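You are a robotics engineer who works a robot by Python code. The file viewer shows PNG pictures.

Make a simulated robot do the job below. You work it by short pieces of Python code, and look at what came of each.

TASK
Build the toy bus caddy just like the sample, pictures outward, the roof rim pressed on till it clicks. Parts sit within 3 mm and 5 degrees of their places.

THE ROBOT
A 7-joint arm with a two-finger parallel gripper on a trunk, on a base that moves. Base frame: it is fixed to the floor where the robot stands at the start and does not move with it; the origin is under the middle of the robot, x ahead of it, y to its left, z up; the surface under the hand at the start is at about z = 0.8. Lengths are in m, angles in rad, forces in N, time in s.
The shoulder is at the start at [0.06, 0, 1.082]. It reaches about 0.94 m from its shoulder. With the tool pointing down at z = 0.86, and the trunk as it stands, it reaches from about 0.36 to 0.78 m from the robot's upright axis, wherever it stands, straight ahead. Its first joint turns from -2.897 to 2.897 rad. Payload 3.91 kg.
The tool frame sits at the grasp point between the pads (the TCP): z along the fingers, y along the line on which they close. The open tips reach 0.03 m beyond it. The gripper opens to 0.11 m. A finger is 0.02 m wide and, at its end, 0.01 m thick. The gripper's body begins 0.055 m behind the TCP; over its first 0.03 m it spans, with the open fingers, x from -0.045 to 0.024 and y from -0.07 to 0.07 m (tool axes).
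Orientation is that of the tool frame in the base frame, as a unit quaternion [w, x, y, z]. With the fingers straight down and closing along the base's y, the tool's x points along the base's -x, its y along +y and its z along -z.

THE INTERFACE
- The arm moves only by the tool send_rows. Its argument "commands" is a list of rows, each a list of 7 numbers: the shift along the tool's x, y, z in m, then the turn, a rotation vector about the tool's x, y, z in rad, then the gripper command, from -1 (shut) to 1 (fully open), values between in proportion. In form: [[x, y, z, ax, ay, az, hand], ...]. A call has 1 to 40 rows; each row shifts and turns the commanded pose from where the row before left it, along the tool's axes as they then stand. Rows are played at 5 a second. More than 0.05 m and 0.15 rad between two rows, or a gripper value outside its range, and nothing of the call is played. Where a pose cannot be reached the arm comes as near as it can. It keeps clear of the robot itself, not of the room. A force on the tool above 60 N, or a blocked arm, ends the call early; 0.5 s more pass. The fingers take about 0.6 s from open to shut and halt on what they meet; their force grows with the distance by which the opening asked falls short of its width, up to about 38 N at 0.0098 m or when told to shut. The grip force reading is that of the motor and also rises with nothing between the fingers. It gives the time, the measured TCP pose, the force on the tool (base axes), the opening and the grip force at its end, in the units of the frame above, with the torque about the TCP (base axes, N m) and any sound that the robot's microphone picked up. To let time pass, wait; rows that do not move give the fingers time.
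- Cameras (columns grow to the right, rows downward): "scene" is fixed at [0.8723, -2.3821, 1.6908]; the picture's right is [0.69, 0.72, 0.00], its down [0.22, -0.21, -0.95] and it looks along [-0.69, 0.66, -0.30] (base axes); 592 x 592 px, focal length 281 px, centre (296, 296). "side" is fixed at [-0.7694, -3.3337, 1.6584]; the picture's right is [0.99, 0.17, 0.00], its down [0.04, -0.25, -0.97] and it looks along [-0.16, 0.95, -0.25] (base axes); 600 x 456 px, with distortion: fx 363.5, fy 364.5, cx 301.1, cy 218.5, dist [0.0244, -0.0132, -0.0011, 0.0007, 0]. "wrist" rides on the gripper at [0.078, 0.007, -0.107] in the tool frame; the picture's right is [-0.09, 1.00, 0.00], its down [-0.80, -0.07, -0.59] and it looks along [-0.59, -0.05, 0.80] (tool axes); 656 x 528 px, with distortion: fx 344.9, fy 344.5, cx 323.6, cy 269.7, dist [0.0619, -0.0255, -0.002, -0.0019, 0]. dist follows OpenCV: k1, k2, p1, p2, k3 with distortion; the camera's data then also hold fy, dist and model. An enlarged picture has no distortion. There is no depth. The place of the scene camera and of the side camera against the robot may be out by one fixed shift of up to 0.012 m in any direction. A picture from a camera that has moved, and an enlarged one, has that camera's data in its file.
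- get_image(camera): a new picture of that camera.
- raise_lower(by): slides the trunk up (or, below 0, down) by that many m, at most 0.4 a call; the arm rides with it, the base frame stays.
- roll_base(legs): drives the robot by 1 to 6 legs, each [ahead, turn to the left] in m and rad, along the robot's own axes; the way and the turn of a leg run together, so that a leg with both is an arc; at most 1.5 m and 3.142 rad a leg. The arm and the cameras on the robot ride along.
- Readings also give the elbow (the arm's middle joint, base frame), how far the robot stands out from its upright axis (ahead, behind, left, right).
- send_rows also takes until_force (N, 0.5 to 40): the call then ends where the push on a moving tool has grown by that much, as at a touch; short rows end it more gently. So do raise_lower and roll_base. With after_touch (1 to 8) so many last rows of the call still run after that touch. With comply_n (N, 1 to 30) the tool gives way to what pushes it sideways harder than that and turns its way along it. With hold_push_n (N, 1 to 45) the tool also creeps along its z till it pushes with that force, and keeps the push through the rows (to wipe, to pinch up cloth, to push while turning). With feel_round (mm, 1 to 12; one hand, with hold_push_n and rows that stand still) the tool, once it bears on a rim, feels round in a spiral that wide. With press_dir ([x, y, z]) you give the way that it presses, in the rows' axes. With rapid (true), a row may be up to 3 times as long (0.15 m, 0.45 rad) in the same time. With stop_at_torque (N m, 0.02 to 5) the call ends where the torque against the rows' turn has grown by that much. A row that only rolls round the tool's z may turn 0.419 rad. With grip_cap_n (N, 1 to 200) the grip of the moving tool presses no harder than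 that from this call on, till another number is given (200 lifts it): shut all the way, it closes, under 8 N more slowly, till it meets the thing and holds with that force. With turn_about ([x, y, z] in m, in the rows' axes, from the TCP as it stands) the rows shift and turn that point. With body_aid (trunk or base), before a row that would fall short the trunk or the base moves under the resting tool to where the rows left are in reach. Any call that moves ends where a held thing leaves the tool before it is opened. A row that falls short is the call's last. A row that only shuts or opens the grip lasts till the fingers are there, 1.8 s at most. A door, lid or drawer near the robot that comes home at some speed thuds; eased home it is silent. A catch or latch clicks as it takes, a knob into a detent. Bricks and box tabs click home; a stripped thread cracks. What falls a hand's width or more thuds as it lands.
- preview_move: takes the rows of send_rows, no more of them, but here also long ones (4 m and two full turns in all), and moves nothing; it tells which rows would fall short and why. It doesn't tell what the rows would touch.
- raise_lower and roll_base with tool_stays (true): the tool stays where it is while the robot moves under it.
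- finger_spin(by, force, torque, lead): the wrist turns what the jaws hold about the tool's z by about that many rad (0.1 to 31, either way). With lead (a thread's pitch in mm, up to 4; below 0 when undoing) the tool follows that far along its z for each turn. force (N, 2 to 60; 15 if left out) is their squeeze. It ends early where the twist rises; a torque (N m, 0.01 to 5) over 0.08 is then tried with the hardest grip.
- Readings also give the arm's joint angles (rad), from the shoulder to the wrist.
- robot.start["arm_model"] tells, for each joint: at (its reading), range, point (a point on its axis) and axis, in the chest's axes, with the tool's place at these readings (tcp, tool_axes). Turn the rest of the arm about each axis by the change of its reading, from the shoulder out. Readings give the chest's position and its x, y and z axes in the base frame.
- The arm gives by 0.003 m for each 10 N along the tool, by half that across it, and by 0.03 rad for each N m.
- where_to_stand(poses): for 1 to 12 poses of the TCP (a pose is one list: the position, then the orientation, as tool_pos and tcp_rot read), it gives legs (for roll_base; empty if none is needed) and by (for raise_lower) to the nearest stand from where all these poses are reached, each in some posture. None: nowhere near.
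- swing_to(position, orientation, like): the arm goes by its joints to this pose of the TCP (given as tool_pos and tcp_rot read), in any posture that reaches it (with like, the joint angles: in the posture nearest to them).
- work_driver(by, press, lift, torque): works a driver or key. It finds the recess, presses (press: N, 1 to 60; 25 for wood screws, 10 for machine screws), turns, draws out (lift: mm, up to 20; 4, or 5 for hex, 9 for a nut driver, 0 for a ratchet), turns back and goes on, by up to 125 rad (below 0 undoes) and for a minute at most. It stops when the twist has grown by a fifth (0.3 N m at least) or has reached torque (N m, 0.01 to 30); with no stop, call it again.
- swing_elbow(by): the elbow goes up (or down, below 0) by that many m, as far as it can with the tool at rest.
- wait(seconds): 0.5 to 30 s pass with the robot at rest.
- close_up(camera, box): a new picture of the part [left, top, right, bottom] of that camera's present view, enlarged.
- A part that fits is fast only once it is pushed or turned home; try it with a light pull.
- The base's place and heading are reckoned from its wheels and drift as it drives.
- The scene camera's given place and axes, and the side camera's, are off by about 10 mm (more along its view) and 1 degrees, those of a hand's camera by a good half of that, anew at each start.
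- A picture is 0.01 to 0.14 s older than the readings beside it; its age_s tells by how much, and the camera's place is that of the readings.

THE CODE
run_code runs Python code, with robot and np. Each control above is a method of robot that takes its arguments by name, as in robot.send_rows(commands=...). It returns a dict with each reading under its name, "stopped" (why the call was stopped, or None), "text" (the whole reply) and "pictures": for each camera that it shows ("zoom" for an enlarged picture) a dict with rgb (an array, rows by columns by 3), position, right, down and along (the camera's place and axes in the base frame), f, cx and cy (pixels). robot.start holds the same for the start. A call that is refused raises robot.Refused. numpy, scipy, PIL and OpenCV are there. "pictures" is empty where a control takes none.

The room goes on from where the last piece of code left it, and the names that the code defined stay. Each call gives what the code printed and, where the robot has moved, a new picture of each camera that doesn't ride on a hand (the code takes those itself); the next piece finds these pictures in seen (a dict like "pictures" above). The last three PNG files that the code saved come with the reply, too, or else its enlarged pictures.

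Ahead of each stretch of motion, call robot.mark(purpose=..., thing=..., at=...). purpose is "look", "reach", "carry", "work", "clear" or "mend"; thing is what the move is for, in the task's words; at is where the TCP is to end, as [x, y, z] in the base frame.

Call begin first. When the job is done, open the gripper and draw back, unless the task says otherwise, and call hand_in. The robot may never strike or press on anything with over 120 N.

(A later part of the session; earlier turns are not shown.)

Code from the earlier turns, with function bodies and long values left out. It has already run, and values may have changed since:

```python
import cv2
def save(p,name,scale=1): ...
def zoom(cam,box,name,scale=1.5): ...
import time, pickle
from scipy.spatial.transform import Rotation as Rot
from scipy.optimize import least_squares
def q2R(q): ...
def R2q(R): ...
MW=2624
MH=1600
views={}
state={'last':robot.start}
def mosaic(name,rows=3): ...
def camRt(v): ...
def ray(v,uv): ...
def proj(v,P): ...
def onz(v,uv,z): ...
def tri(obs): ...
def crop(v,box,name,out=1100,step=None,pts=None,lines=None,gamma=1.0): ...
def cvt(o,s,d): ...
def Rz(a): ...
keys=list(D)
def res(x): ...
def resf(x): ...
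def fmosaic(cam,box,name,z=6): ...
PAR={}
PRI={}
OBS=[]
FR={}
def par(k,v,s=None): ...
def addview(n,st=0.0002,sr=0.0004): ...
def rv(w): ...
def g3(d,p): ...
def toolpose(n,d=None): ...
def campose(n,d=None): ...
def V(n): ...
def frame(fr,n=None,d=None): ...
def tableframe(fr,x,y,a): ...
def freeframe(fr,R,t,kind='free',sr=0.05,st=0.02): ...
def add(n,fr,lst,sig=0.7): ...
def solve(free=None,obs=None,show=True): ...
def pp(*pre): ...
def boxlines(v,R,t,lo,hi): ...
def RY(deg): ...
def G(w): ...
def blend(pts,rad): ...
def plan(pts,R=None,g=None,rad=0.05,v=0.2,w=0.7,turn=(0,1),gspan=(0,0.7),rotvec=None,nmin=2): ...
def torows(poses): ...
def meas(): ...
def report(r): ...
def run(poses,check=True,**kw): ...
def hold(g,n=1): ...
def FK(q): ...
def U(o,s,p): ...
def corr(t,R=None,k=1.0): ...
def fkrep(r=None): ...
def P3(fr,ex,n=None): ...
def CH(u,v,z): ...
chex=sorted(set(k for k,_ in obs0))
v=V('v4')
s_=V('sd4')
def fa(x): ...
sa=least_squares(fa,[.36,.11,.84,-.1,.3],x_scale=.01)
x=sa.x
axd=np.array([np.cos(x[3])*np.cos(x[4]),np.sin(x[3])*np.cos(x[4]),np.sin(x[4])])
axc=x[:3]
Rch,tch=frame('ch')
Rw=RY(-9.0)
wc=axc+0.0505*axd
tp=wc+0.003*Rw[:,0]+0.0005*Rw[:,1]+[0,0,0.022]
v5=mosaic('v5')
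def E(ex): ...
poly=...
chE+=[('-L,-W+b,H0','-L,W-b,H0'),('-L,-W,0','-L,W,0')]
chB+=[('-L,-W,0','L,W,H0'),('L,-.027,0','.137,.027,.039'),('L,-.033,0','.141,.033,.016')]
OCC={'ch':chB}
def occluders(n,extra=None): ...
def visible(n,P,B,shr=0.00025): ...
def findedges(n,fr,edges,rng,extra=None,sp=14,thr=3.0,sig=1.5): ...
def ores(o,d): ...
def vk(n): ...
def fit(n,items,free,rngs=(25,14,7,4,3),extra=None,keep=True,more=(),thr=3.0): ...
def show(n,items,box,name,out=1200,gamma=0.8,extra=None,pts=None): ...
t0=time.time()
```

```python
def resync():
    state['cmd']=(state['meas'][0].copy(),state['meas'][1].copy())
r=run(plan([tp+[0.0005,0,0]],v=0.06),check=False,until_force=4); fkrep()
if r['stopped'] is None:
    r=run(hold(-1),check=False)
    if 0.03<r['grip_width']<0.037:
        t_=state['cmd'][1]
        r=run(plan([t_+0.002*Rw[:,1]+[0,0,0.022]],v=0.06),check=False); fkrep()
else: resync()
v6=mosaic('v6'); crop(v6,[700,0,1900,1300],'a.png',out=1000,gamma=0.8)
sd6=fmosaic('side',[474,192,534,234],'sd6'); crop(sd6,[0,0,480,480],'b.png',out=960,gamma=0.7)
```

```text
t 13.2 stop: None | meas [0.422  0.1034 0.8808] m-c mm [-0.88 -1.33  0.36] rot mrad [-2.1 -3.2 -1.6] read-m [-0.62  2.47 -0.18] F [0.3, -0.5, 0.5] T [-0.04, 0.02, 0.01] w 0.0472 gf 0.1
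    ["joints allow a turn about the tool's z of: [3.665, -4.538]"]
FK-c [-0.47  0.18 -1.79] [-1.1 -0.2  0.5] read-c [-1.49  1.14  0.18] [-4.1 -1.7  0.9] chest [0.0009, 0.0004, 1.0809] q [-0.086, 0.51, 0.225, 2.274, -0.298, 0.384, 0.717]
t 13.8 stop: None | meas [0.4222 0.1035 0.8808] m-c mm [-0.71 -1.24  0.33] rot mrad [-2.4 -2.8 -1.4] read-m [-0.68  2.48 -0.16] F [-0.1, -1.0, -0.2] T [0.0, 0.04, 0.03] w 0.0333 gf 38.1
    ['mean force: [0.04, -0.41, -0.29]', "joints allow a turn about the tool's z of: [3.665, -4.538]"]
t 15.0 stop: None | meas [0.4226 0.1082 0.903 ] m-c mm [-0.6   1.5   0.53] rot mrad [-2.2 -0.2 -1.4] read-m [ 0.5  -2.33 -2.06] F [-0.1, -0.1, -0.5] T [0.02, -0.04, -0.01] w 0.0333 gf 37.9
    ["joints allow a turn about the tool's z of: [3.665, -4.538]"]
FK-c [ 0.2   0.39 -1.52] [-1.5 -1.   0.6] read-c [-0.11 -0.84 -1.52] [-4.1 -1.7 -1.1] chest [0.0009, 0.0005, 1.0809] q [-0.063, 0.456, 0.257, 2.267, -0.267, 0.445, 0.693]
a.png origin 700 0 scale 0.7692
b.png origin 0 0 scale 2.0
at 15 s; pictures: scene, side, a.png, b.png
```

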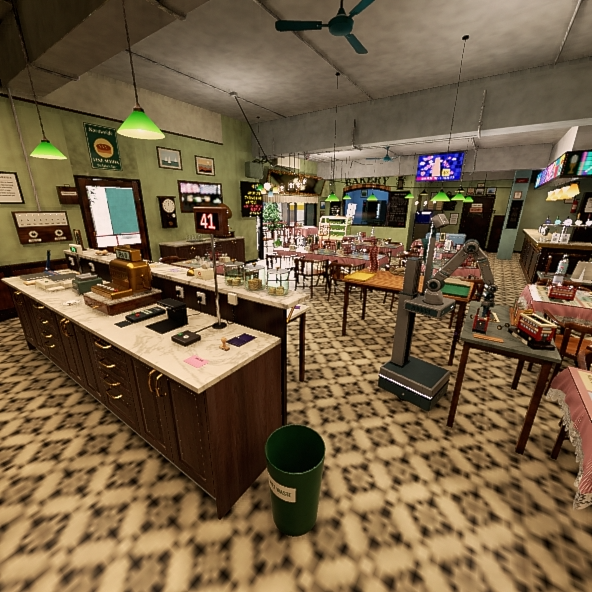

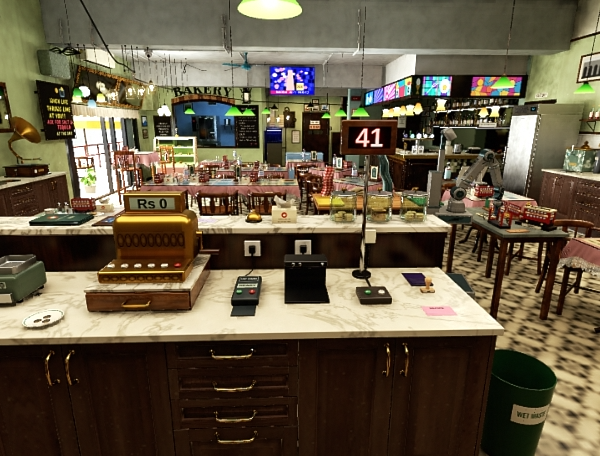

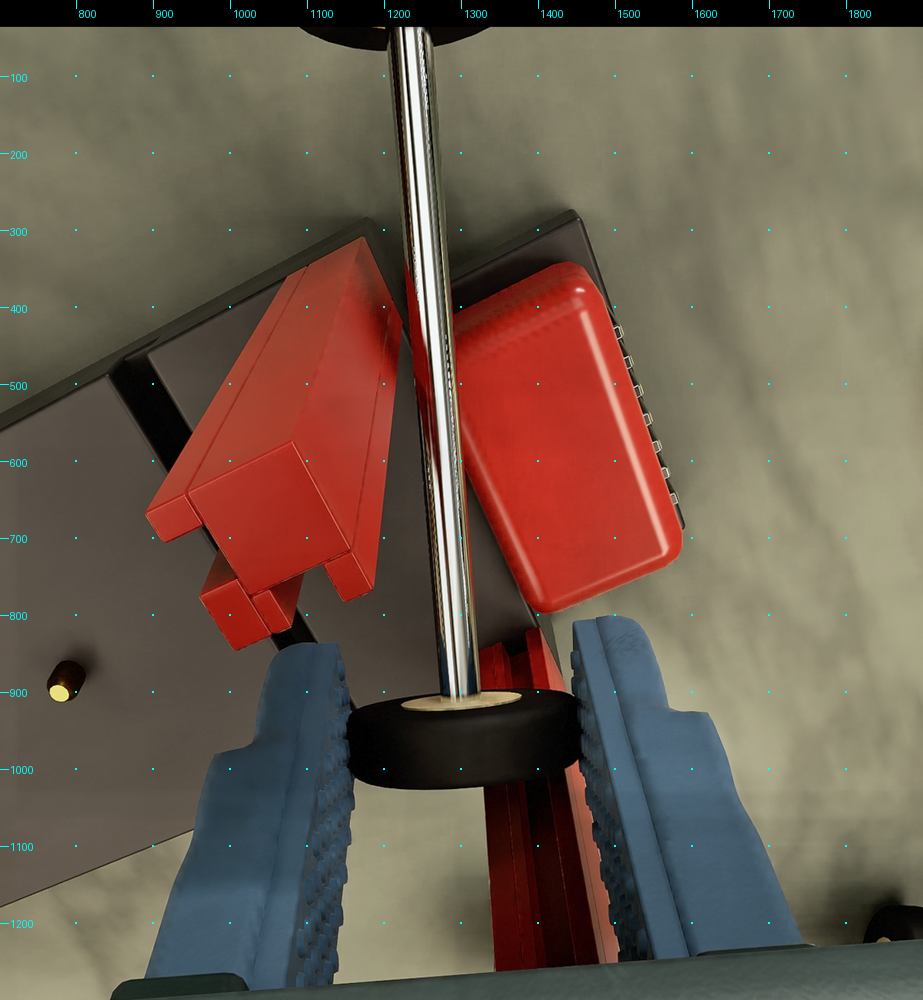

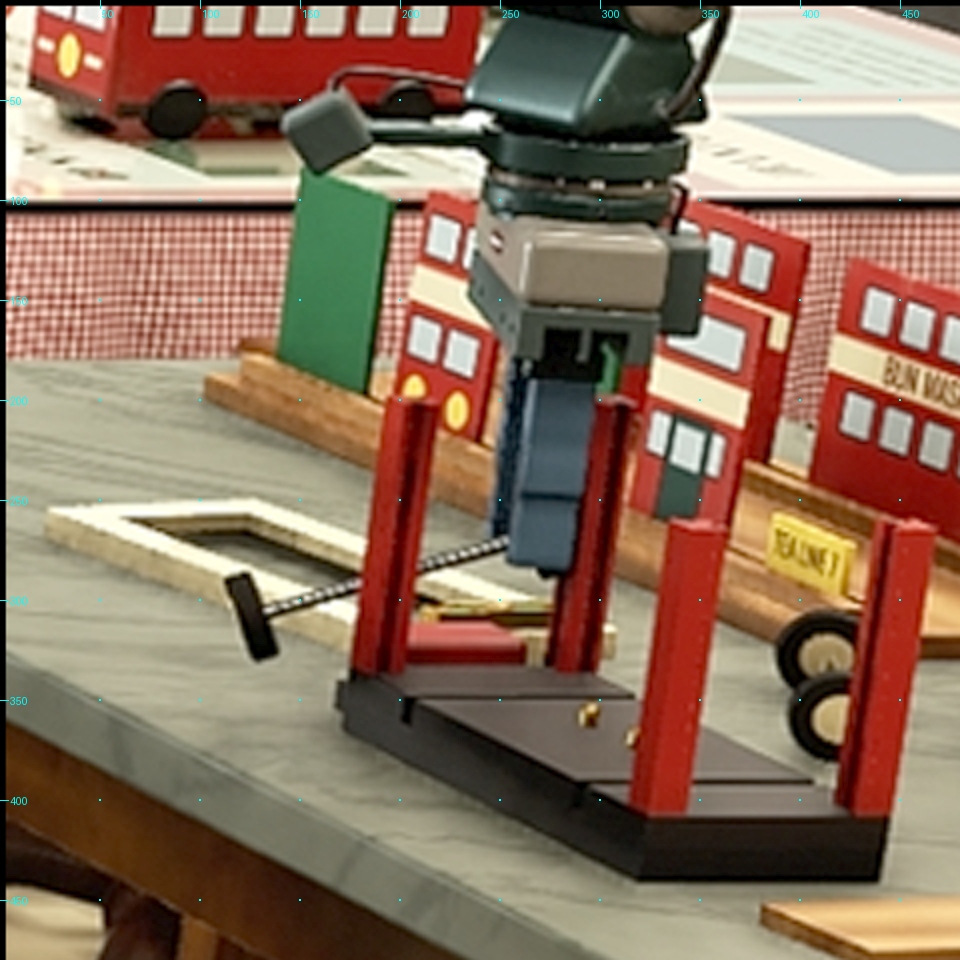

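```python
def addv(n,st=0.001,sr=0.002): addview(n,st,sr)
def initcmd(n):
    # start the view's pose at the commanded one
    for k in vk(n): PAR[k]=0.
    Rn,tn=toolpose(n); Rc,tc=views[n]['cmd']
    for i,c in enumerate('xyz'): PAR[f'{n}_t{c}']=float((tc-tn)[i]); PAR[f'{n}_r{c}']=float(Rot.from_matrix(Rc@Rn.T).as_rotvec()[i]*0.5)
def offs(n):
    Rn,tn=toolpose(n); Rc,tc=views[n]['cmd']; print(n,'true-cmd mm',np.round((tn-tc)*1000,2),'mrad',np.round(Rot.from_matrix(Rn@Rc.T).as_rotvec()*1000,1))
addv('v6'); initcmd('v6'); fit('v6',[('ch',chE)],vk('v6'),rngs=(14,7,4,3)); offs('v6'); offs('v5')
Rt6,tt6=toolpose('v6'); v=V('v6'); s_=V('sd6')
def fb(x):
    d=np.array([np.cos(x[3])*np.cos(x[4]),np.sin(x[3])*np.cos(x[4]),np.sin(x[4])]); n=np.array([-np.sin(x[3]),np.cos(x[3]),0]); up=np.cross(n,d); c=x[:3]
    Wd=lambda p:np.array(p)@Rt6.T+tt6
    q=proj(v,Wd([c+0.0055*d,c+0.0958*d+0.016*-up*-1*-1]))
    return np.r_[q[0]-(1299.3,911.3),(q[1]-(1212,66))*0.3,(proj(s_,Wd([c+0.101*d]))[0]-(125.5,308.5))*2,(c[2]-0.022)*1000,c[1]*2000]
sb=least_squares(fb,[-.003,0,.022,0,.4],x_scale=.01); print(sb.x,np.degrees(sb.x[3:]),sb.fun)
def boxpts(lo,hi,st=0.004):
    g=np.meshgrid(*[np.linspace(a,b,max(2,int((b-a)/st)+1)) for a,b in zip(lo,hi)]); P=np.stack([x.ravel() for x in g],1)
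    return P[(np.isclose(P,lo)|np.isclose(P,hi)).any(1)]
def handpts(w):
    h=w/2
    return dict(fing=np.vstack([boxpts((-.01,h,.005),(.01,h+.012,.03),.003),boxpts((-.01,-h-.012,.005),(.01,-h,.03),.003),boxpts((-.012,h,-.055),(.012,h+.016,.008)),boxpts((-.012,-h-.016,-.055),(.012,-h,.008))]),
      body=np.vstack([boxpts((-.024,-.063,-.095),(.024,.063,-.055)),boxpts((-.045,-.016,-.095),(-.024,.016,-.055)),boxpts((-.045,-.045,-.25),(.045,.045,-.095),.01)]),cam=boxpts((.068,-.012,-.14),(.103,.022,-.105)))
def worldboxes():
    B={}
    for fr,bs in OCC.items():
        if FR.get(fr,'table')!='table' and FR[fr][0]=='held': continue
        Rf,tf=frame(fr); B[fr]=[(Rf,tf,E(b).min(0),E(b).max(0)) for b in bs]
    B['table']=[(np.eye(3),np.zeros(3),np.array([-1,-1,0.]),np.array([2,2,PAR['zt']]))]
    B.update(XB); return B
XB={'sample':[(Rz(np.radians(130.5)),np.array([0.738,0.021,0.8]),np.array([-.112,-.05,0]),np.array([.112,.05,.2])),(Rz(np.radians(130.5)),np.array([0.738,0.021,0.8]),np.array([-.13,-.07,0]),np.array([.16,.07,.07]))]}
def clear(poses,w,held=None,start=True):
    B=worldboxes(); H=handpts(w)
    if held is not None: H['held']=held
    seq=([state['cmd']] if start else [])+[(p[0],p[1]) for p in poses]; full=[seq[0]]
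    for a,b_ in zip(seq[:-1],seq[1:]):
        for f_ in(.33,.66,1): full.append((rv(Rot.from_matrix(b_[0]@a[0].T).as_rotvec()*f_)@a[0],a[1]+(b_[1]-a[1])*f_))
    out=[]
    for hn,P in H.items():
        for bn,bs in B.items():
            ds=[]
            for R,t in full:
                Q=P@R.T+t; m=1
                for Rf,tf,lo,hi in bs:
                    q=(Q-tf)@Rf; e=np.maximum(lo-q,q-hi); m=min(m,(np.linalg.norm(np.maximum(e,0),axis=1)+np.minimum(e.max(1),0)).min())
                ds.append(m)
            if min(ds)<0.03: out.append(f'{hn}/{bn}: min {min(ds)*1000:.1f} at row {np.argmin(ds)/3:.1f} of {len(poses)} '+str([int(min(ds[max(0,i-2):i+1])*1000) for i in range(0,len(ds),3)]))
    print('\n'.join(out))
def planref(ref,pts,R=None,**kw):
    Rs,ts=state['cmd']; ref=np.array(ref); state['cmd']=(Rs,ts+Rs@ref)
    try: ps=plan(pts,R,**kw)
    finally: state['cmd']=(Rs,ts)
    return [(R_,t_-R_@ref,g) for R_,t_,g in ps]
def axlepts(c,d):
    n=np.cross([0,0,1],d); n/=np.linalg.norm(n); m=np.cross(d,n); an=np.linspace(0,2*np.pi,17)[:-1]
    return np.array([c+k*d+r_*(np.cos(a)*n+np.sin(a)*m) for k,r_ in[(k,.003) for k in np.linspace(-.045,.045,25)]+[(k,r_) for k in(-.056,-.0453,.0453,.056) for r_ in(.009,.0174)] for a in an])
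x=sb.x; dA=np.array([np.cos(x[3])*np.cos(x[4]),np.sin(x[3])*np.cos(x[4]),np.sin(x[4])]); wA=x[:3].copy()
cha=np.degrees(PAR['ch_a'])
RA=RY(cha-90)@(Rz(x[3])@rv([0,-x[4],0])).T; print(RA@dA)
Rs,ts=state['cmd']; w0_=ts+Rs@wA
ps=planref(wA,[w0_*[1,1,0]+[0,0,0.985]+0.002*Rw[:,1],CH(PAR['s'],-.0505,.18),CH(PAR['s'],-.0505,.056)],RA,rad=0.025,v=0.15,w=0.6,turn=(0.2,0.52))
clear(ps,0.0333,axlepts(wA+0.0505*dA,dA)); print(robot.preview_move(commands=torows(ps))['text'])
```

```text
v6 ch 405 pts, med 0.5 rms 0.91 | 
v6 true-cmd mm [ 0.4  -0.74 -0.39] mrad [-1.3 -3.5 -2.3]
v5 true-cmd mm [-0.26  0.02 -0.5 ] mrad [-1.5 -2.3 -0.2]
[-0.0029  0.0002  0.0208 -0.0227  0.4035] [-1.2994 23.1177] [-0.2934 -1.9907  0.2297  1.7549  3.4668 -2.5138 -1.2299  0.3333]
[-0.9836 -0.1802 -0.    ]
fing/ch: min -1.2 at row 10.0 of 13 [2, 2, 3, 3, 5, 19, 32, 39, 26, 2, -1, -1, -1, -1]
body/ch: min 13.5 at row 13.0 of 13 [26, 28, 38, 59, 84, 100, 112, 119, 111, 84, 57, 31, 16, 13]
held/ch: min 1.2 at row 3.7 of 13 [1, 1, 1, 1, 1, 8, 26, 32, 29, 14, 13, 13, 13, 13]
held/table: min 23.3 at row 0.0 of 13 [23, 25, 35, 56, 84, 111, 135, 153, 149, 120, 90, 62, 44, 38]
every row is in reach
at 15 s; pictures: scene, side
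```

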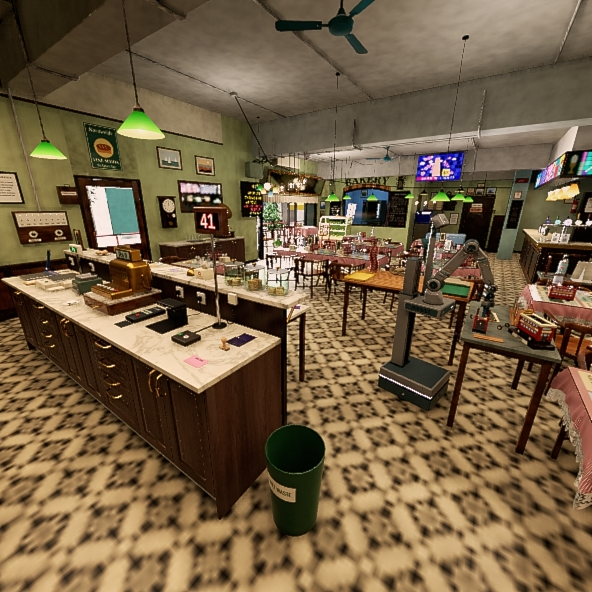

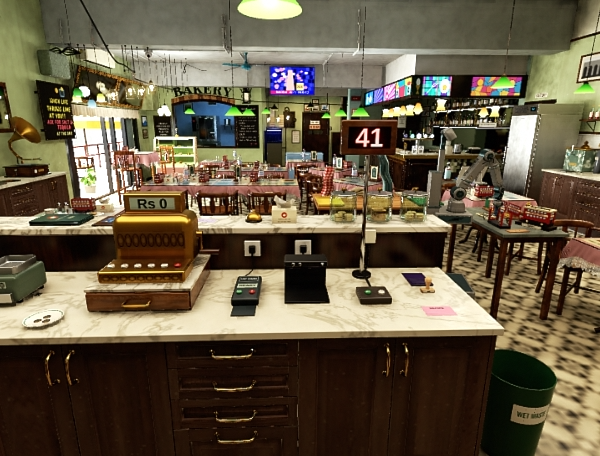

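```python
def handpts(w):
    h=w/2
    return dict(fing=np.vstack([boxpts((-.01,h,.005),(.01,h+.01,.03),.003),boxpts((-.01,-h-.01,.005),(.01,-h,.03),.003),boxpts((-.0105,h,-.055),(.0105,h+.014,.009)),boxpts((-.0105,-h-.014,-.055),(.0105,-h,.009))]),
      body=np.vstack([boxpts((-.024,-.063,-.095),(.024,.063,-.055)),boxpts((-.045,-.016,-.095),(-.024,.016,-.055)),boxpts((-.045,-.045,-.25),(.045,.045,-.095),.01)]),cam=boxpts((.068,-.012,-.14),(.103,.022,-.105)))
ps=planref(wA,[w0_*[1,1,0]+[0,0,0.99]+0.008*Rw[:,1],CH(PAR['s']-.014,-.0525,.18),CH(PAR['s'],-.0505,.052)],RA,rad=0.025,v=0.13,w=0.6,turn=(0.2,0.52))
clear(ps,0.0333,axlepts(wA+0.0505*dA,dA))
robot.mark(purpose='carry',thing='first axle with wheels',at=list(map(float,ps[-1][1]-[0,0,0.018])))
r=run(ps,check=False); fkrep()
if r['stopped']: resync()
v7=mosaic('v7'); addv('v7'); initcmd('v7'); fit('v7',[('ch',chE)],vk('v7'),rngs=(14,7,4,3)); offs('v7')
show('v7',[('ch',chE)],[700,0,1900,1300],'a.png',out=1300,pts=proj(V('v7'),[CH(PAR['s'],k,.052) for k in(-.045,-.02,0,.02,.045)]))
sd7=fmosaic('side',[474,192,534,234],'sd7'); crop(sd7,[100,150,450,480],'b.png',out=1050,gamma=0.7,pts=proj(V('sd7'),[CH(PAR['s'],k,.052) for k in(-.0505,0,.0505)]))
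```

```text
fing/ch: min 0.2 at row 15.0 of 15 [3, 4, 4, 5, 7, 17, 32, 42, 41, 33, 16, 9, 4, 2, 0, 0]
body/ch: min 12.5 at row 15.0 of 15 [26, 27, 36, 54, 77, 98, 113, 122, 123, 114, 92, 69, 46, 24, 14, 12]
held/ch: min 0.8 at row 3.7 of 15 [1, 1, 1, 1, 0, 7, 22, 30, 35, 39, 26, 21, 18, 15, 14, 9]
held/table: min 23.3 at row 0.0 of 15 [23, 24, 33, 51, 76, 102, 128, 149, 160, 152, 128, 103, 78, 54, 39, 34]
t 18.4 stop: None | meas [0.4715 0.0787 0.8723] m-c mm [-1.19 -0.69 -0.48] rot mrad [-1.7 -0.8  3.5] read-m [-0.61  0.51 -0.16] F [0.2, 0.8, -0.3] T [-0.01, -0.07, 0.01] w 0.0333 gf 38.5
    ["joints allow a turn about the tool's z of: [3.84, -4.014]"]
FK-c [-0.51  0.24 -1.98] [-0.9  3.3  1.7] read-c [-1.8  -0.18 -0.65] [-0.4  1.6  5.1] chest [0.0011, 0.0004, 1.0809] q [0.061, 0.766, 0.328, 1.85, -0.251, 0.984, 0.251]
v7 ch 478 pts, med 0.52 rms 0.91 | 
v7 true-cmd mm [-0.86  0.12 -0.87] mrad [-0.1  1.4  3.7]
a.png origin 700 0 scale 1.0
b.png origin 100 150 scale 3.0
at 18 s; pictures: scene, side, a.png, b.png
```

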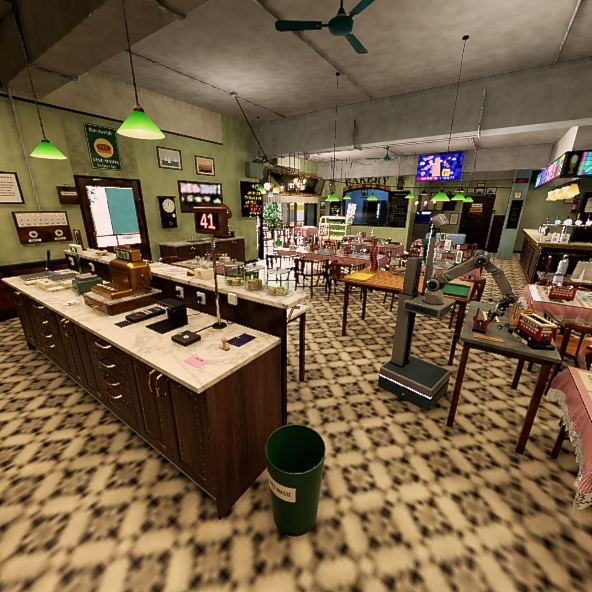

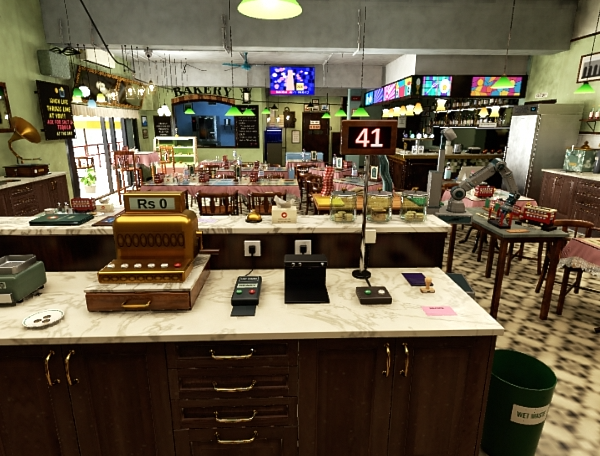

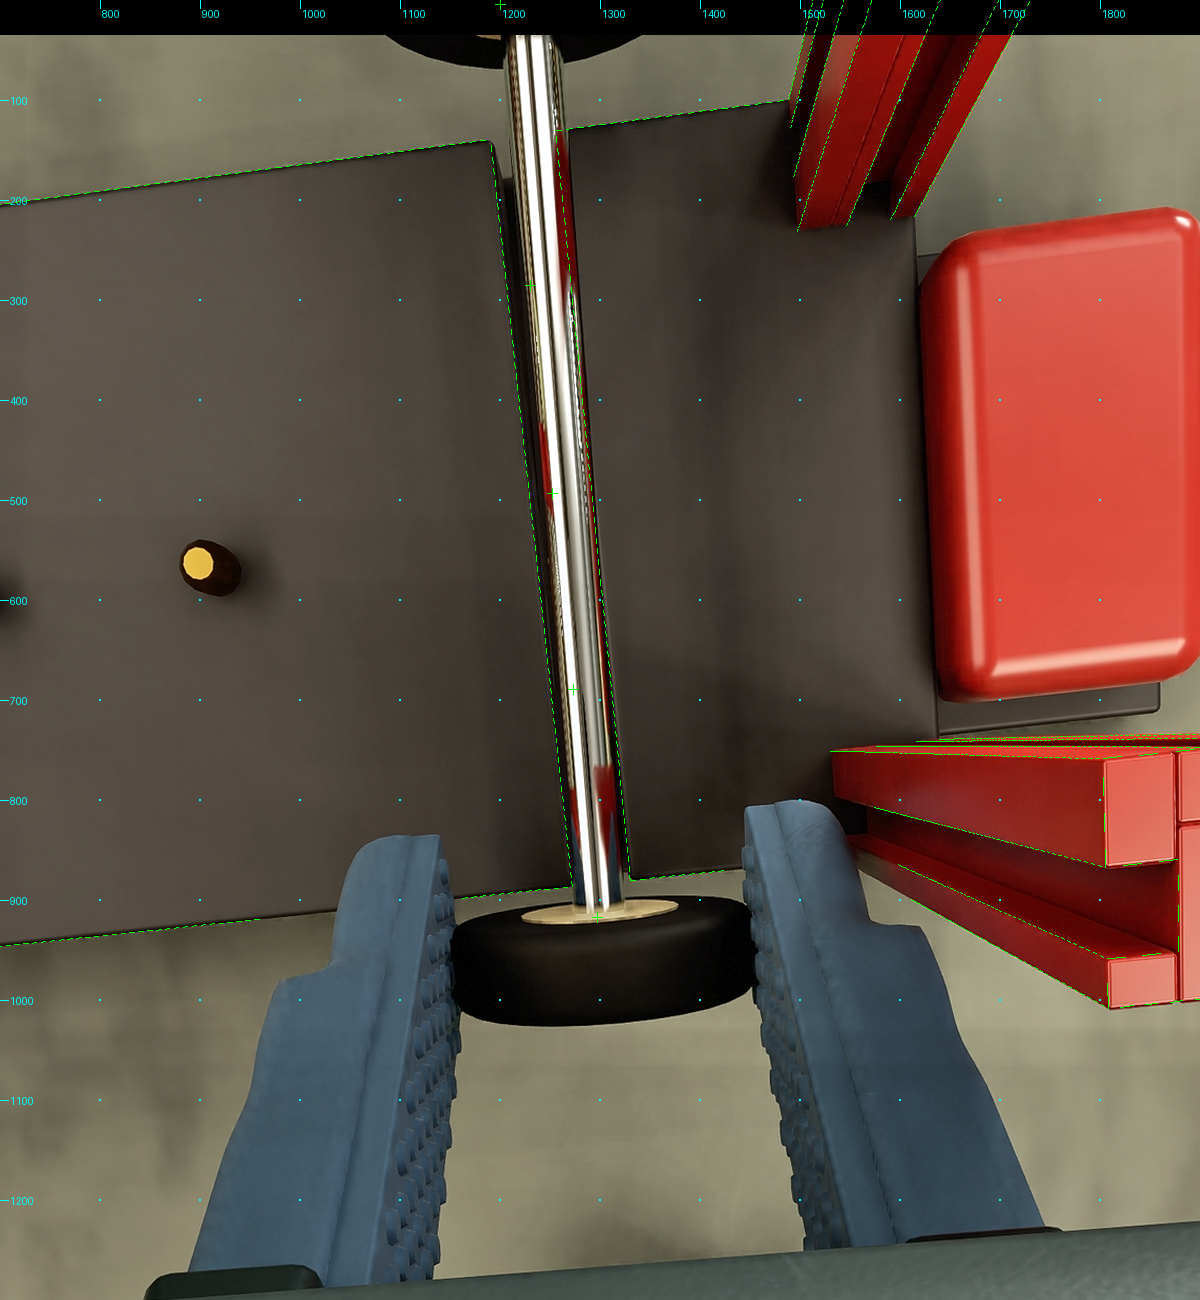

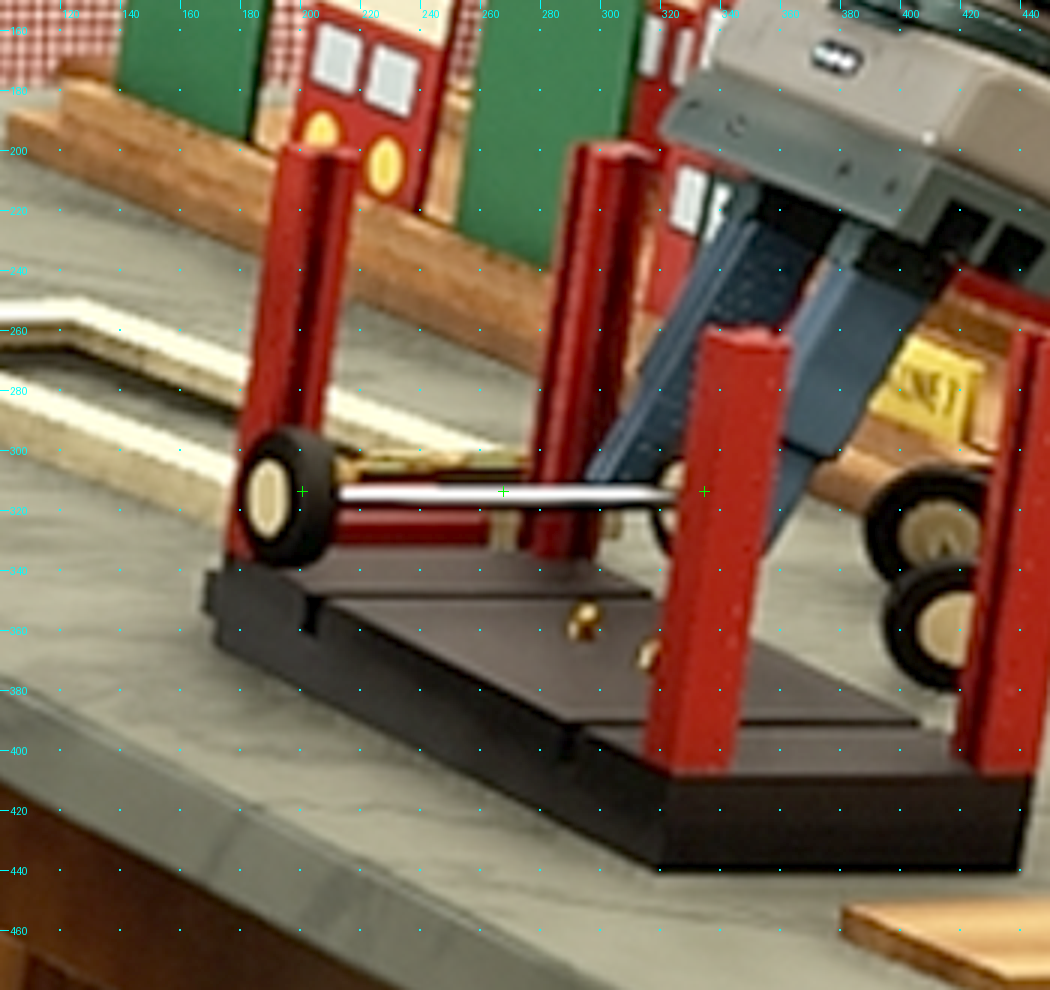

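```python
RA2=Rz(0.032)@RA
ps=planref(wA,[CH(PAR['s']-.0003,-.0512,.045),CH(PAR['s']-.0003,-.0512,.0345)],RA2,rad=0.005,v=0.03,turn=(0,0.45))
clear(ps,0.038)
r=run(ps,check=False,until_force=3); fkrep()
if r['stopped']: resync()
v8=mosaic('v8'); addv('v8'); initcmd('v8'); fit('v8',[('ch',chE)],vk('v8'),rngs=(14,7,4,3),keep=False); offs('v8')
show('v8',[('ch',chE)],[900,0,1700,1100],'a.png',out=1100,pts=proj(V('v8'),[CH(PAR['s'],k,.034) for k in(-.045,-.02,0,.02,.04)]))
```

```text
fing/ch: min -0.6 at row 3.0 of 6 [0, 0, 0, 0, 0, 0, 0]
fing/table: min 23.0 at row 6.0 of 6 [40, 39, 36, 31, 26, 23, 22]
body/ch: min 12.0 at row 3.0 of 6 [12, 12, 12, 11, 11, 12, 12]
t 20.0 stop: None | meas [0.4709 0.0796 0.8556] m-c mm [-2.54  0.24  0.39] rot mrad [ 0.1 -0.  -2.2] read-m [ 0.13  0.78 -0.63] F [0.3, -0.8, 0.3] T [-0.02, -0.02, 0.03] w 0.0333 gf 37.9
    ["joints allow a turn about the tool's z of: [3.84, -3.84]"]
FK-c [-0.5   0.83 -0.32] [-0.5  0.7 -3.3] read-c [-2.41  1.02 -0.25] [-1.3  0.  -2.1] chest [0.001, 0.0004, 1.0809] q [0.049, 0.799, 0.319, 1.845, -0.272, 0.956, 0.243]
v8 ch 262 pts, med 1.14 rms 1.49 | 
v8 true-cmd mm [-0.73 -0.42  1.24] mrad [11.7  4.9 -5.6]
a.png origin 900 0 scale 1.0
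at 20 s; pictures: scene, side, a.png
```

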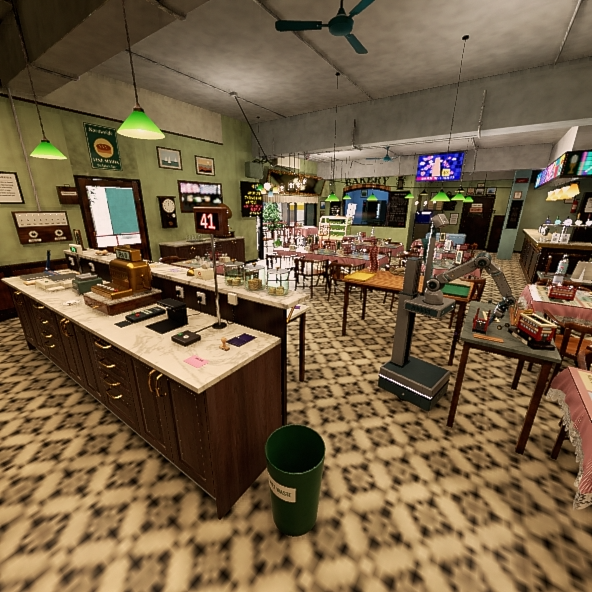

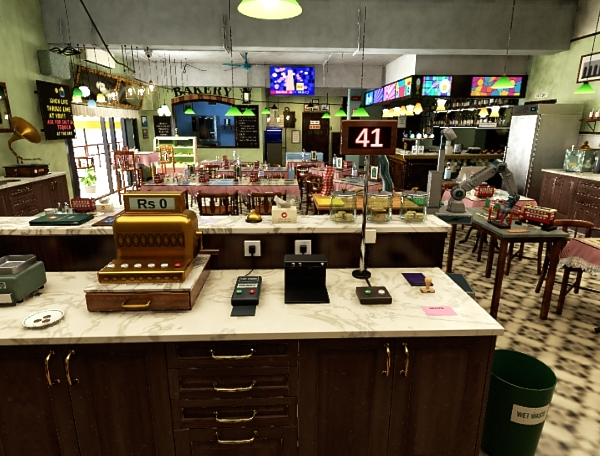

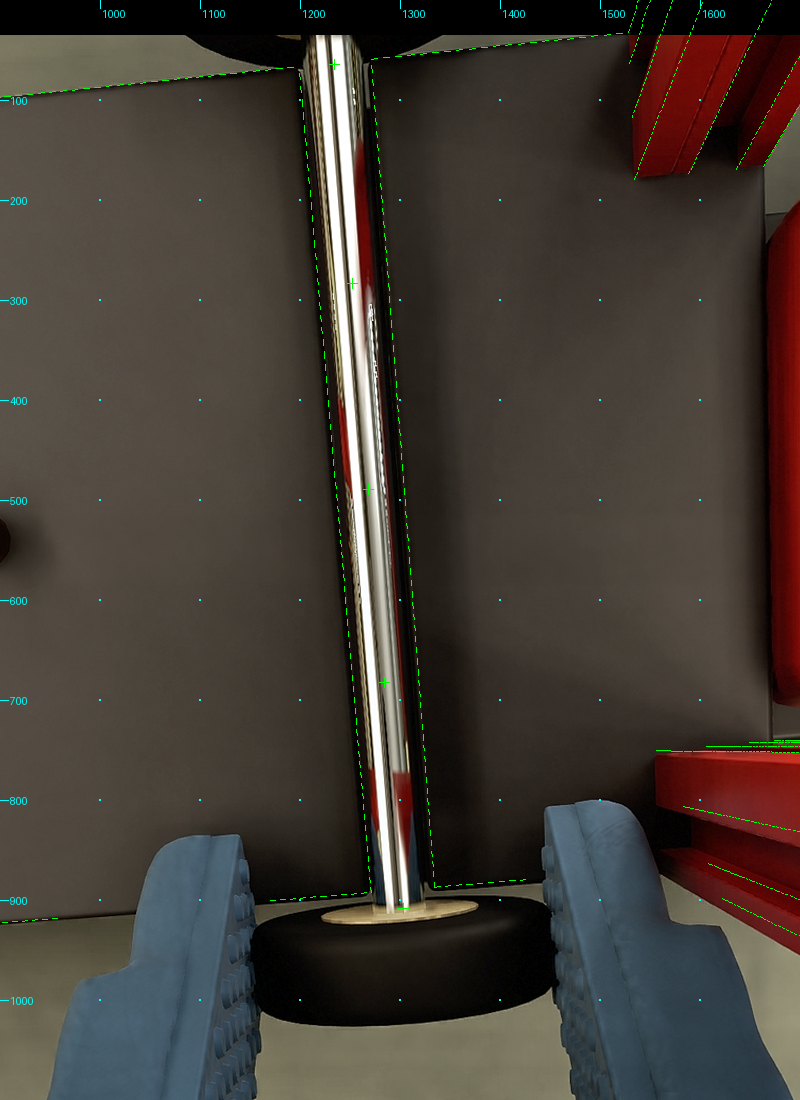

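```python
robot.mark(purpose='clear',thing='first axle with wheels',at=list(map(float,state['cmd'][1])))
r=run(hold(G(0.038),2),check=False)
v9=mosaic('v9'); crop(v9,[900,0,1700,1100],'a.png',out=1000,gamma=0.7)
zoom('side',[484,205,514,228],'b.png',1.5)
```

```text
t 20.8 stop: None | meas [0.4711 0.0798 0.8552] m-c mm [-2.36  0.44 -0.02] rot mrad [ 0.1  0.1 -2.2] read-m [ 0.15  0.78 -0.53] F [0.2, 0.3, -0.4] T [0.03, -0.02, 0.0] w 0.0383 gf 0.0
    ['mean force: [0.15, -0.29, 0.06]', "joints allow a turn about the tool's z of: [3.84, -3.84]"]
a.png origin 900 0 scale 0.9091
at 21 s; pictures: scene, side, a.png, b.png
```

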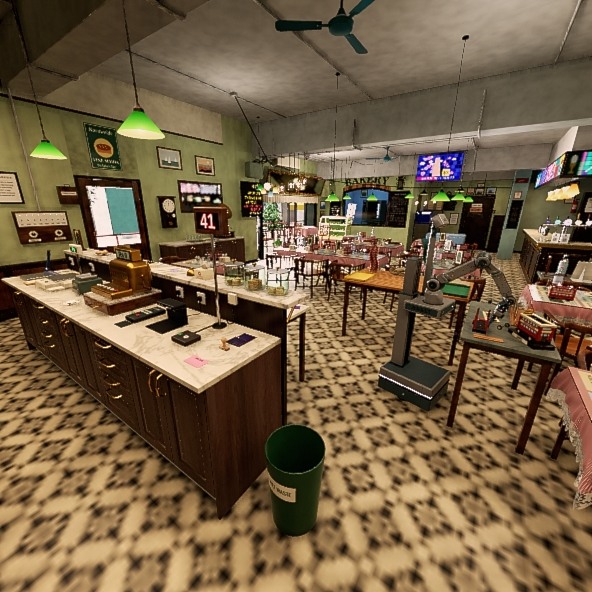

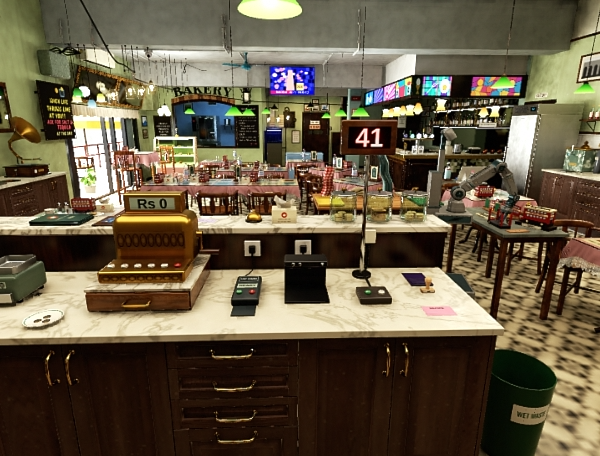

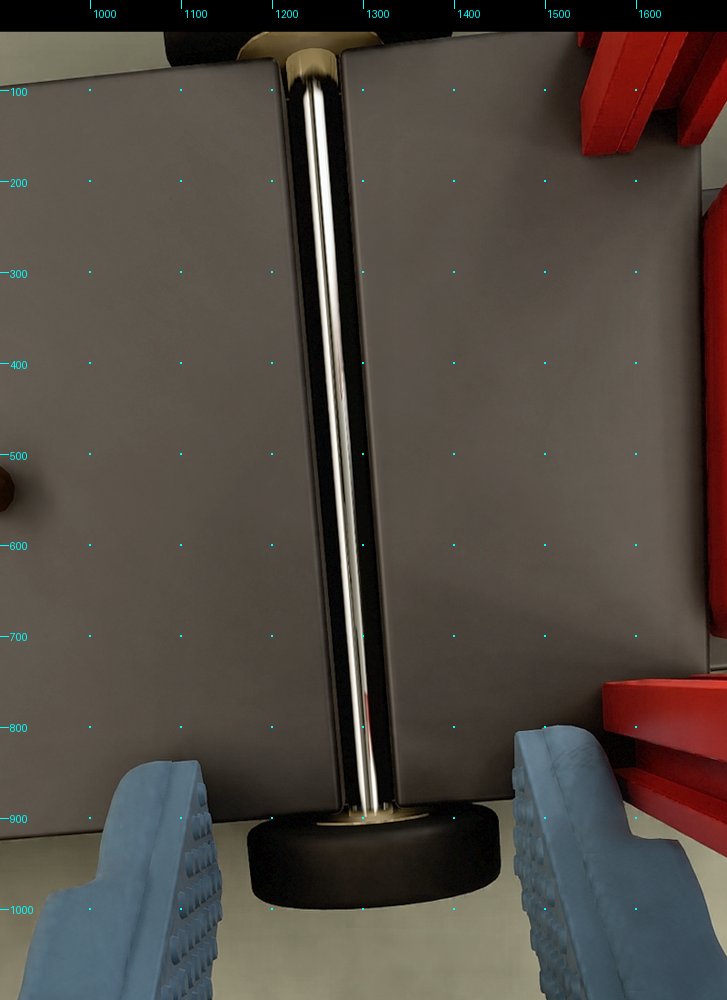

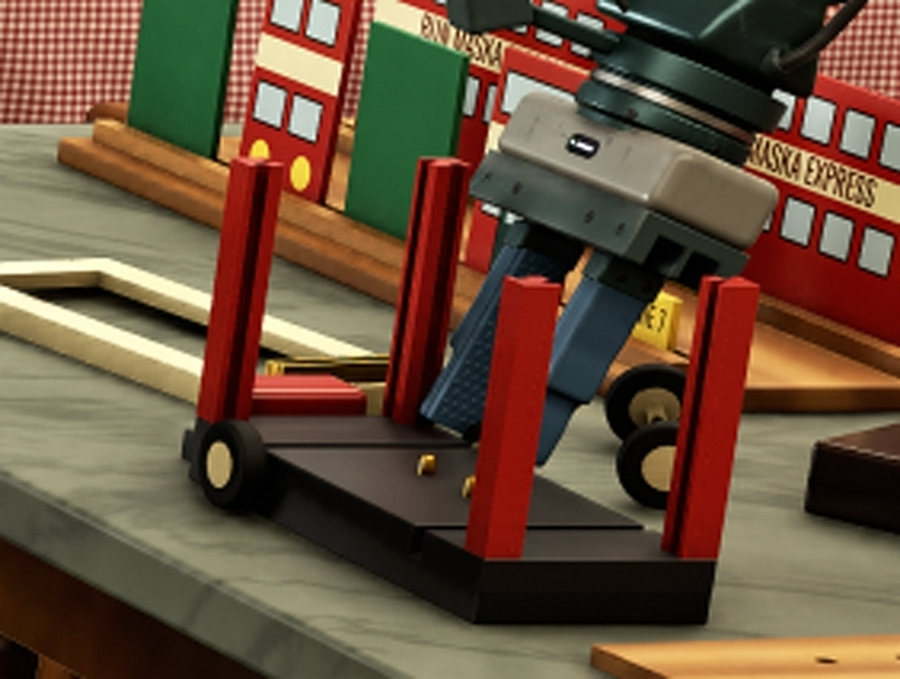

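```python
zz=PAR['zt']+0.0174
b1=onz(V('v0'),(1665.2,872),zz); b2=onz(V('v4'),(1539,1147),zz); dB=(b2-b1)/np.linalg.norm(b2-b1); aB=np.degrees(np.arctan2(dB[1],dB[0])); print(b1,b2,np.linalg.norm(b2-b1),aB)
wB=b2+0.0055*dB
Rk=Rz(np.radians(101.5)); ok_=np.array([0.596,0.301,0.8])
XB['rack']=[(Rk,ok_,np.array([-.06,-.13,0]),np.array([.43,.03,.02])),(Rk,ok_,np.array([-.028,-.003,0]),np.array([.028,.003,.043])),(Rk,ok_,np.array([.055,-.004,0]),np.array([.40,.004,.117])),(Rk,ok_,np.array([-.03,-.112,0]),np.array([.39,-.099,.117]))]
tilt=np.radians(18)
RB=RY(aB)@rv([0,tilt,0]); wT=np.array([0,0,0.022]); print(RB[:,2])
Rs,ts=state['cmd']; w0_=ts+Rs@wT
ps=planref(wT,[w0_+[0.03,0,0.045],wB+[-0.015,-0.03,0.095],wB+[0,0,0.05]],RB,g=G(0.05),rad=0.04,v=0.15,w=0.7,turn=(0.2,0.9),gspan=(0.3,0.8))
clear(ps,0.038); print(robot.preview_move(commands=torows(ps))['text'])
sv=state['cmd']; state['cmd']=ps[-1][:2]; clear(planref(wT,[wB]),0.05); state['cmd']=sv
```

```text
[0.5343 0.0893 0.8179] [0.5629 0.1864 0.8179] 0.1011559236623702 73.59871445467273
[-0.0873 -0.2964 -0.9511]
fing/ch: min -0.6 at row 0.0 of 13 [0, 0, 3, 10, 24, 31, 38, 45, 53, 63, 73, 83, 95, 102]
fing/table: min 23.0 at row 0.0 of 13 [22, 24, 32, 49, 66, 74, 80, 85, 89, 91, 87, 75, 61, 56]
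body/ch: min 12.0 at row 0.0 of 13 [12, 13, 18, 31, 50, 60, 68, 76, 83, 90, 93, 94, 97, 102]
body/sample: min 19.2 at row 3.7 of 13 [36, 35, 31, 23, 19, 24, 27, 37, 46, 50, 57, 66, 74, 77]
every row is in reach
fing/table: min 6.7 at row 3.0 of 3 [56, 45, 18, 6]
at 21 s; pictures: scene, side
```

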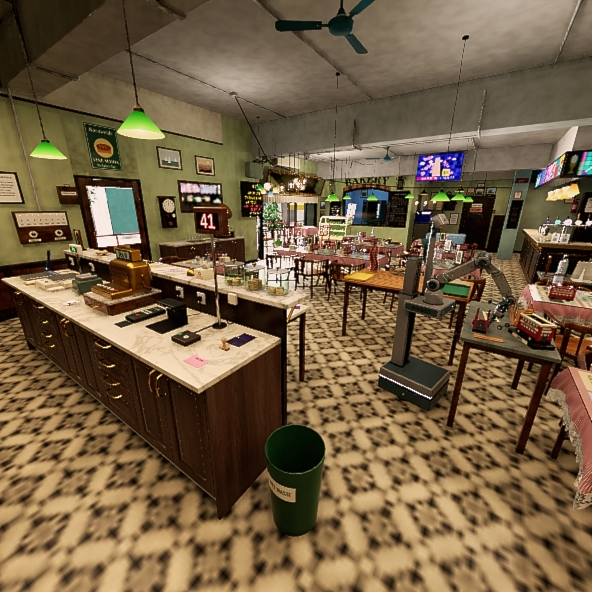

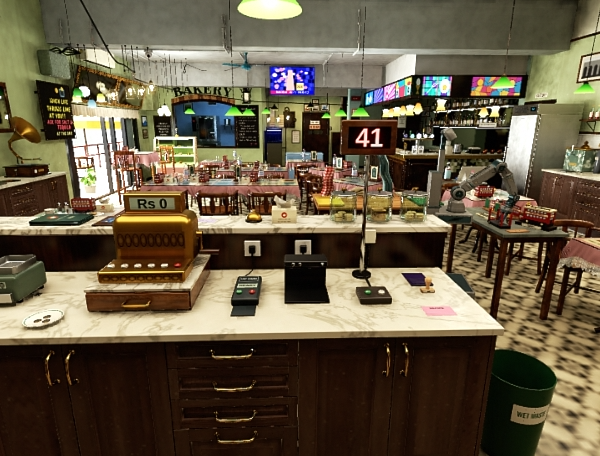

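```python
ps=planref(wT,[w0_+[0.03,-0.002,0.045],wB+[0,0,0.085],wB+[0,0,0.0003]],RB,g=G(0.05),rad=0.04,v=0.14,w=0.7,turn=(0.16,0.72),gspan=(0.25,0.65))
clear(ps,0.038)
robot.mark(purpose='reach',thing='second axle with wheels',at=list(map(float,ps[-1][1])))
r=run(ps,check=False); fkrep()
if r['stopped']: resync()
v10=mosaic('v10'); addv('v10'); initcmd('v10')
crop(v10,[0,0,MW,MH],'a.png',out=1312,pts=proj(V('v10'),[b1,b2]))
```

```text
fing/ch: min -0.6 at row 0.0 of 15 [0, 0, 3, 9, 23, 31, 38, 46, 54, 64, 74, 86, 99, 104, 103, 103]
fing/table: min 7.0 at row 15.0 of 15 [22, 24, 31, 47, 63, 71, 74, 77, 79, 82, 84, 79, 54, 28, 12, 7]
body/ch: min 12.0 at row 0.0 of 15 [12, 13, 17, 30, 48, 58, 65, 72, 80, 87, 93, 98, 102, 103, 103, 102]
body/sample: min 17.5 at row 3.7 of 15 [36, 35, 32, 24, 17, 22, 27, 37, 47, 52, 59, 68, 76, 58, 45, 41]
t 24.2 stop: None | meas [0.5651 0.2008 0.8416] m-c mm [-1.27  2.6   2.51] rot mrad [ 1.   1.8 -2. ] read-m [ 1.01 -0.78 -2.24] F [0.1, -0.1, -0.8] T [0.01, 0.01, 0.01] w 0.0492 gf 0.1
    ["joints allow a turn about the tool's z of: [4.538, -2.793]"]
FK-c [0.69 1.67 0.28] [-1.3  2.8 -0.4] read-c [-0.26  1.82  0.27] [-0.3 -0.9 -1. ] chest [0.0011, 0.0005, 1.0805] q [-0.175, 0.991, 0.445, 1.494, -0.691, 1.072, -0.36]
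a.png origin 0 0 scale 0.5
at 24 s; pictures: scene, side, a.png
```

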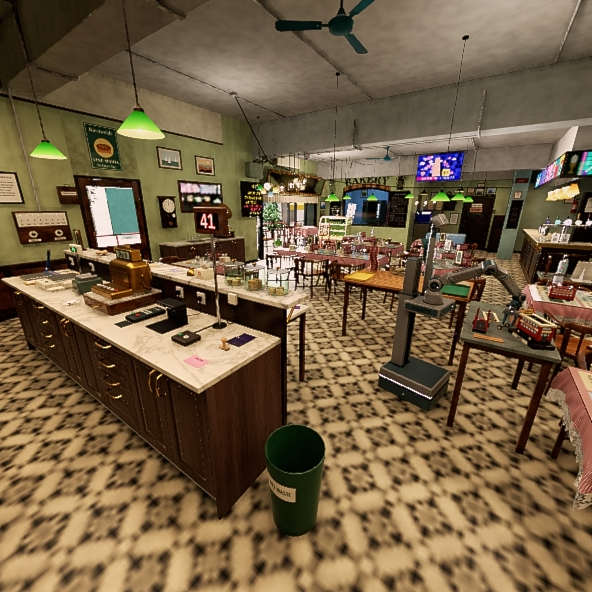

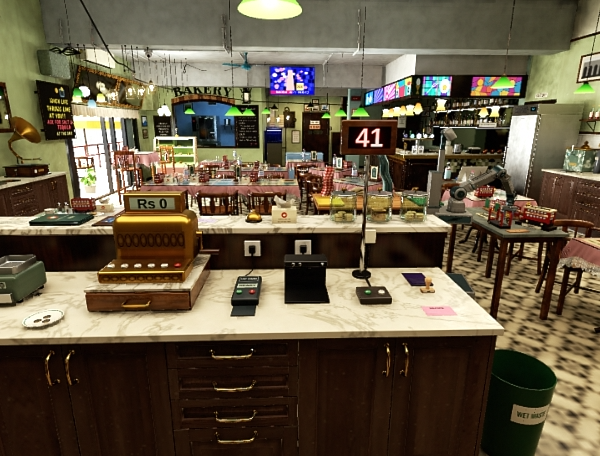

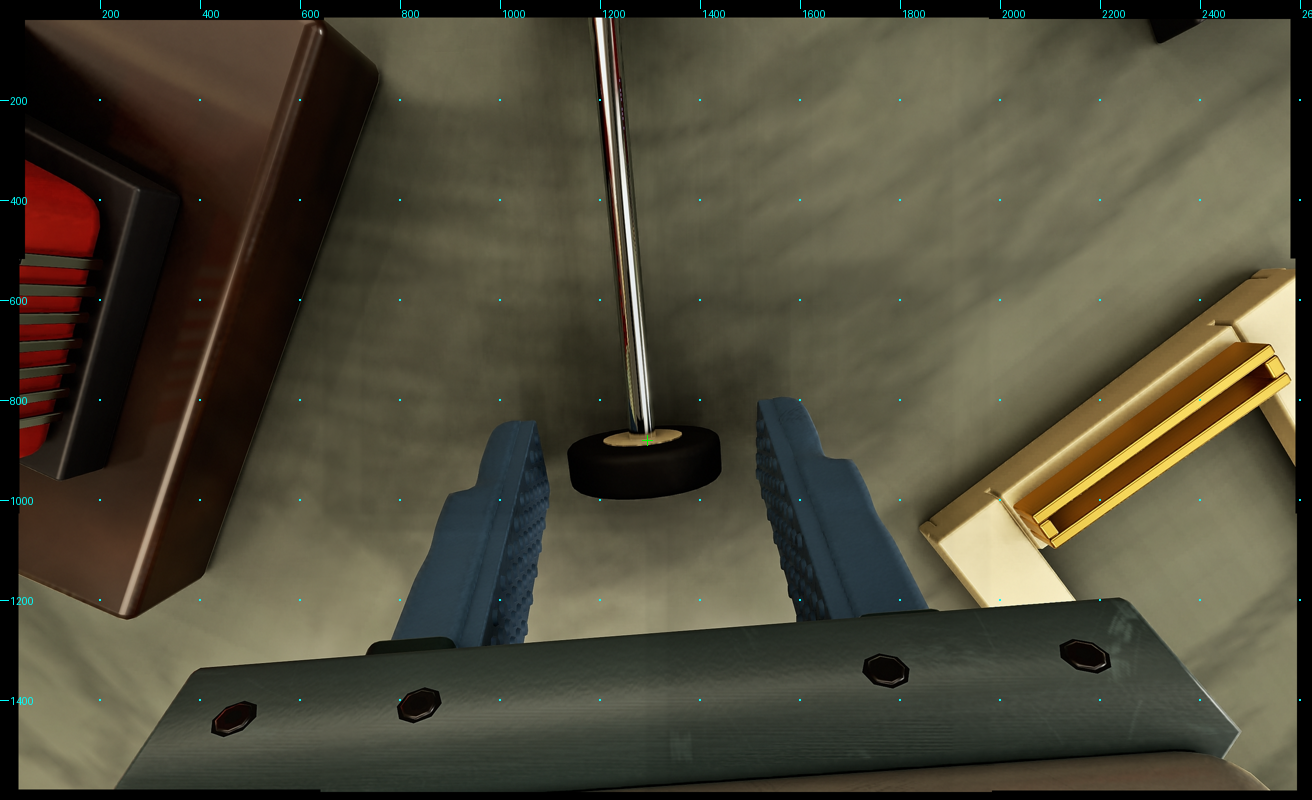

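```python
r=run(hold(-1),check=False)
v11=mosaic('v11'); addv('v11'); initcmd('v11')
crop(v11,[1100,20,1400,220],'a.png',out=900,gamma=0.7); crop(v11,[1100,780,1500,1020],'b.png',out=1200,gamma=0.7)
dT=np.array([np.cos(tilt),0,np.sin(tilt)])
RB2=RY(cha-90)@rv([0,tilt,0])
ps=planref(wT,[wB+[0,0,0.07],CH(-PAR['s']+.016,-.056,.095),CH(-PAR['s'],-.0505,.050)],RB2,rad=0.04,v=0.15,w=0.6,turn=(0.2,0.85))
clear(ps,0.0333,axlepts(wT+0.0505*dT,dT)); print(robot.preview_move(commands=torows(ps))['text'])
```

```text
t 25.2 stop: None | meas [0.5653 0.1998 0.8406] m-c mm [-1.1   1.67  1.51] rot mrad [-0.8  3.6 -1.7] read-m [ 0.74  0.35 -0.04] F [-0.2, -0.8, 1.3] T [-0.01, 0.02, 0.03] w 0.0332 gf 38.0
    ['mean force: [-0.25, -0.04, 0.43]', "joints allow a turn about the tool's z of: [4.538, -2.793]"]
a.png origin 1100 20 scale 3.0
b.png origin 1100 780 scale 3.0
fing/ch: min 0.9 at row 17.0 of 17 [105, 105, 105, 103, 88, 73, 64, 56, 49, 47, 47, 50, 56, 55, 29, 9, 2, 0]
fing/table: min 7.0 at row 0.0 of 17 [7, 8, 18, 38, 62, 75, 78, 79, 79, 80, 80, 81, 82, 82, 77, 59, 44, 39]
fing/sample: min 21.1 at row 7.0 of 17 [53, 53, 53, 52, 43, 34, 27, 21, 21, 33, 51, 67, 77, 86, 99, 114, 122, 123]
body/ch: min 7.8 at row 17.0 of 17 [102, 102, 103, 101, 89, 78, 69, 62, 57, 54, 53, 52, 54, 58, 42, 23, 9, 7]
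body/sample: min 13.0 at row 10.0 of 17 [41, 43, 50, 66, 66, 51, 39, 33, 23, 14, 13, 17, 33, 45, 53, 62, 69, 70]
held/ch: min 7.2 at row 17.0 of 17 [59, 59, 59, 62, 61, 56, 51, 47, 47, 47, 48, 49, 49, 50, 39, 22, 12, 7]
held/table: min 0.3 at row 0.0 of 17 [0, 2, 11, 31, 55, 69, 71, 72, 72, 73, 74, 74, 75, 75, 70, 53, 37, 32]
held/sample: min 26.9 at row 0.0 of 17 [26, 26, 26, 27, 32, 44, 36, 32, 32, 39, 52, 67, 80, 93, 109, 127, 139, 143]
every row is in reach
at 25 s; pictures: scene, side, a.png, b.png
```

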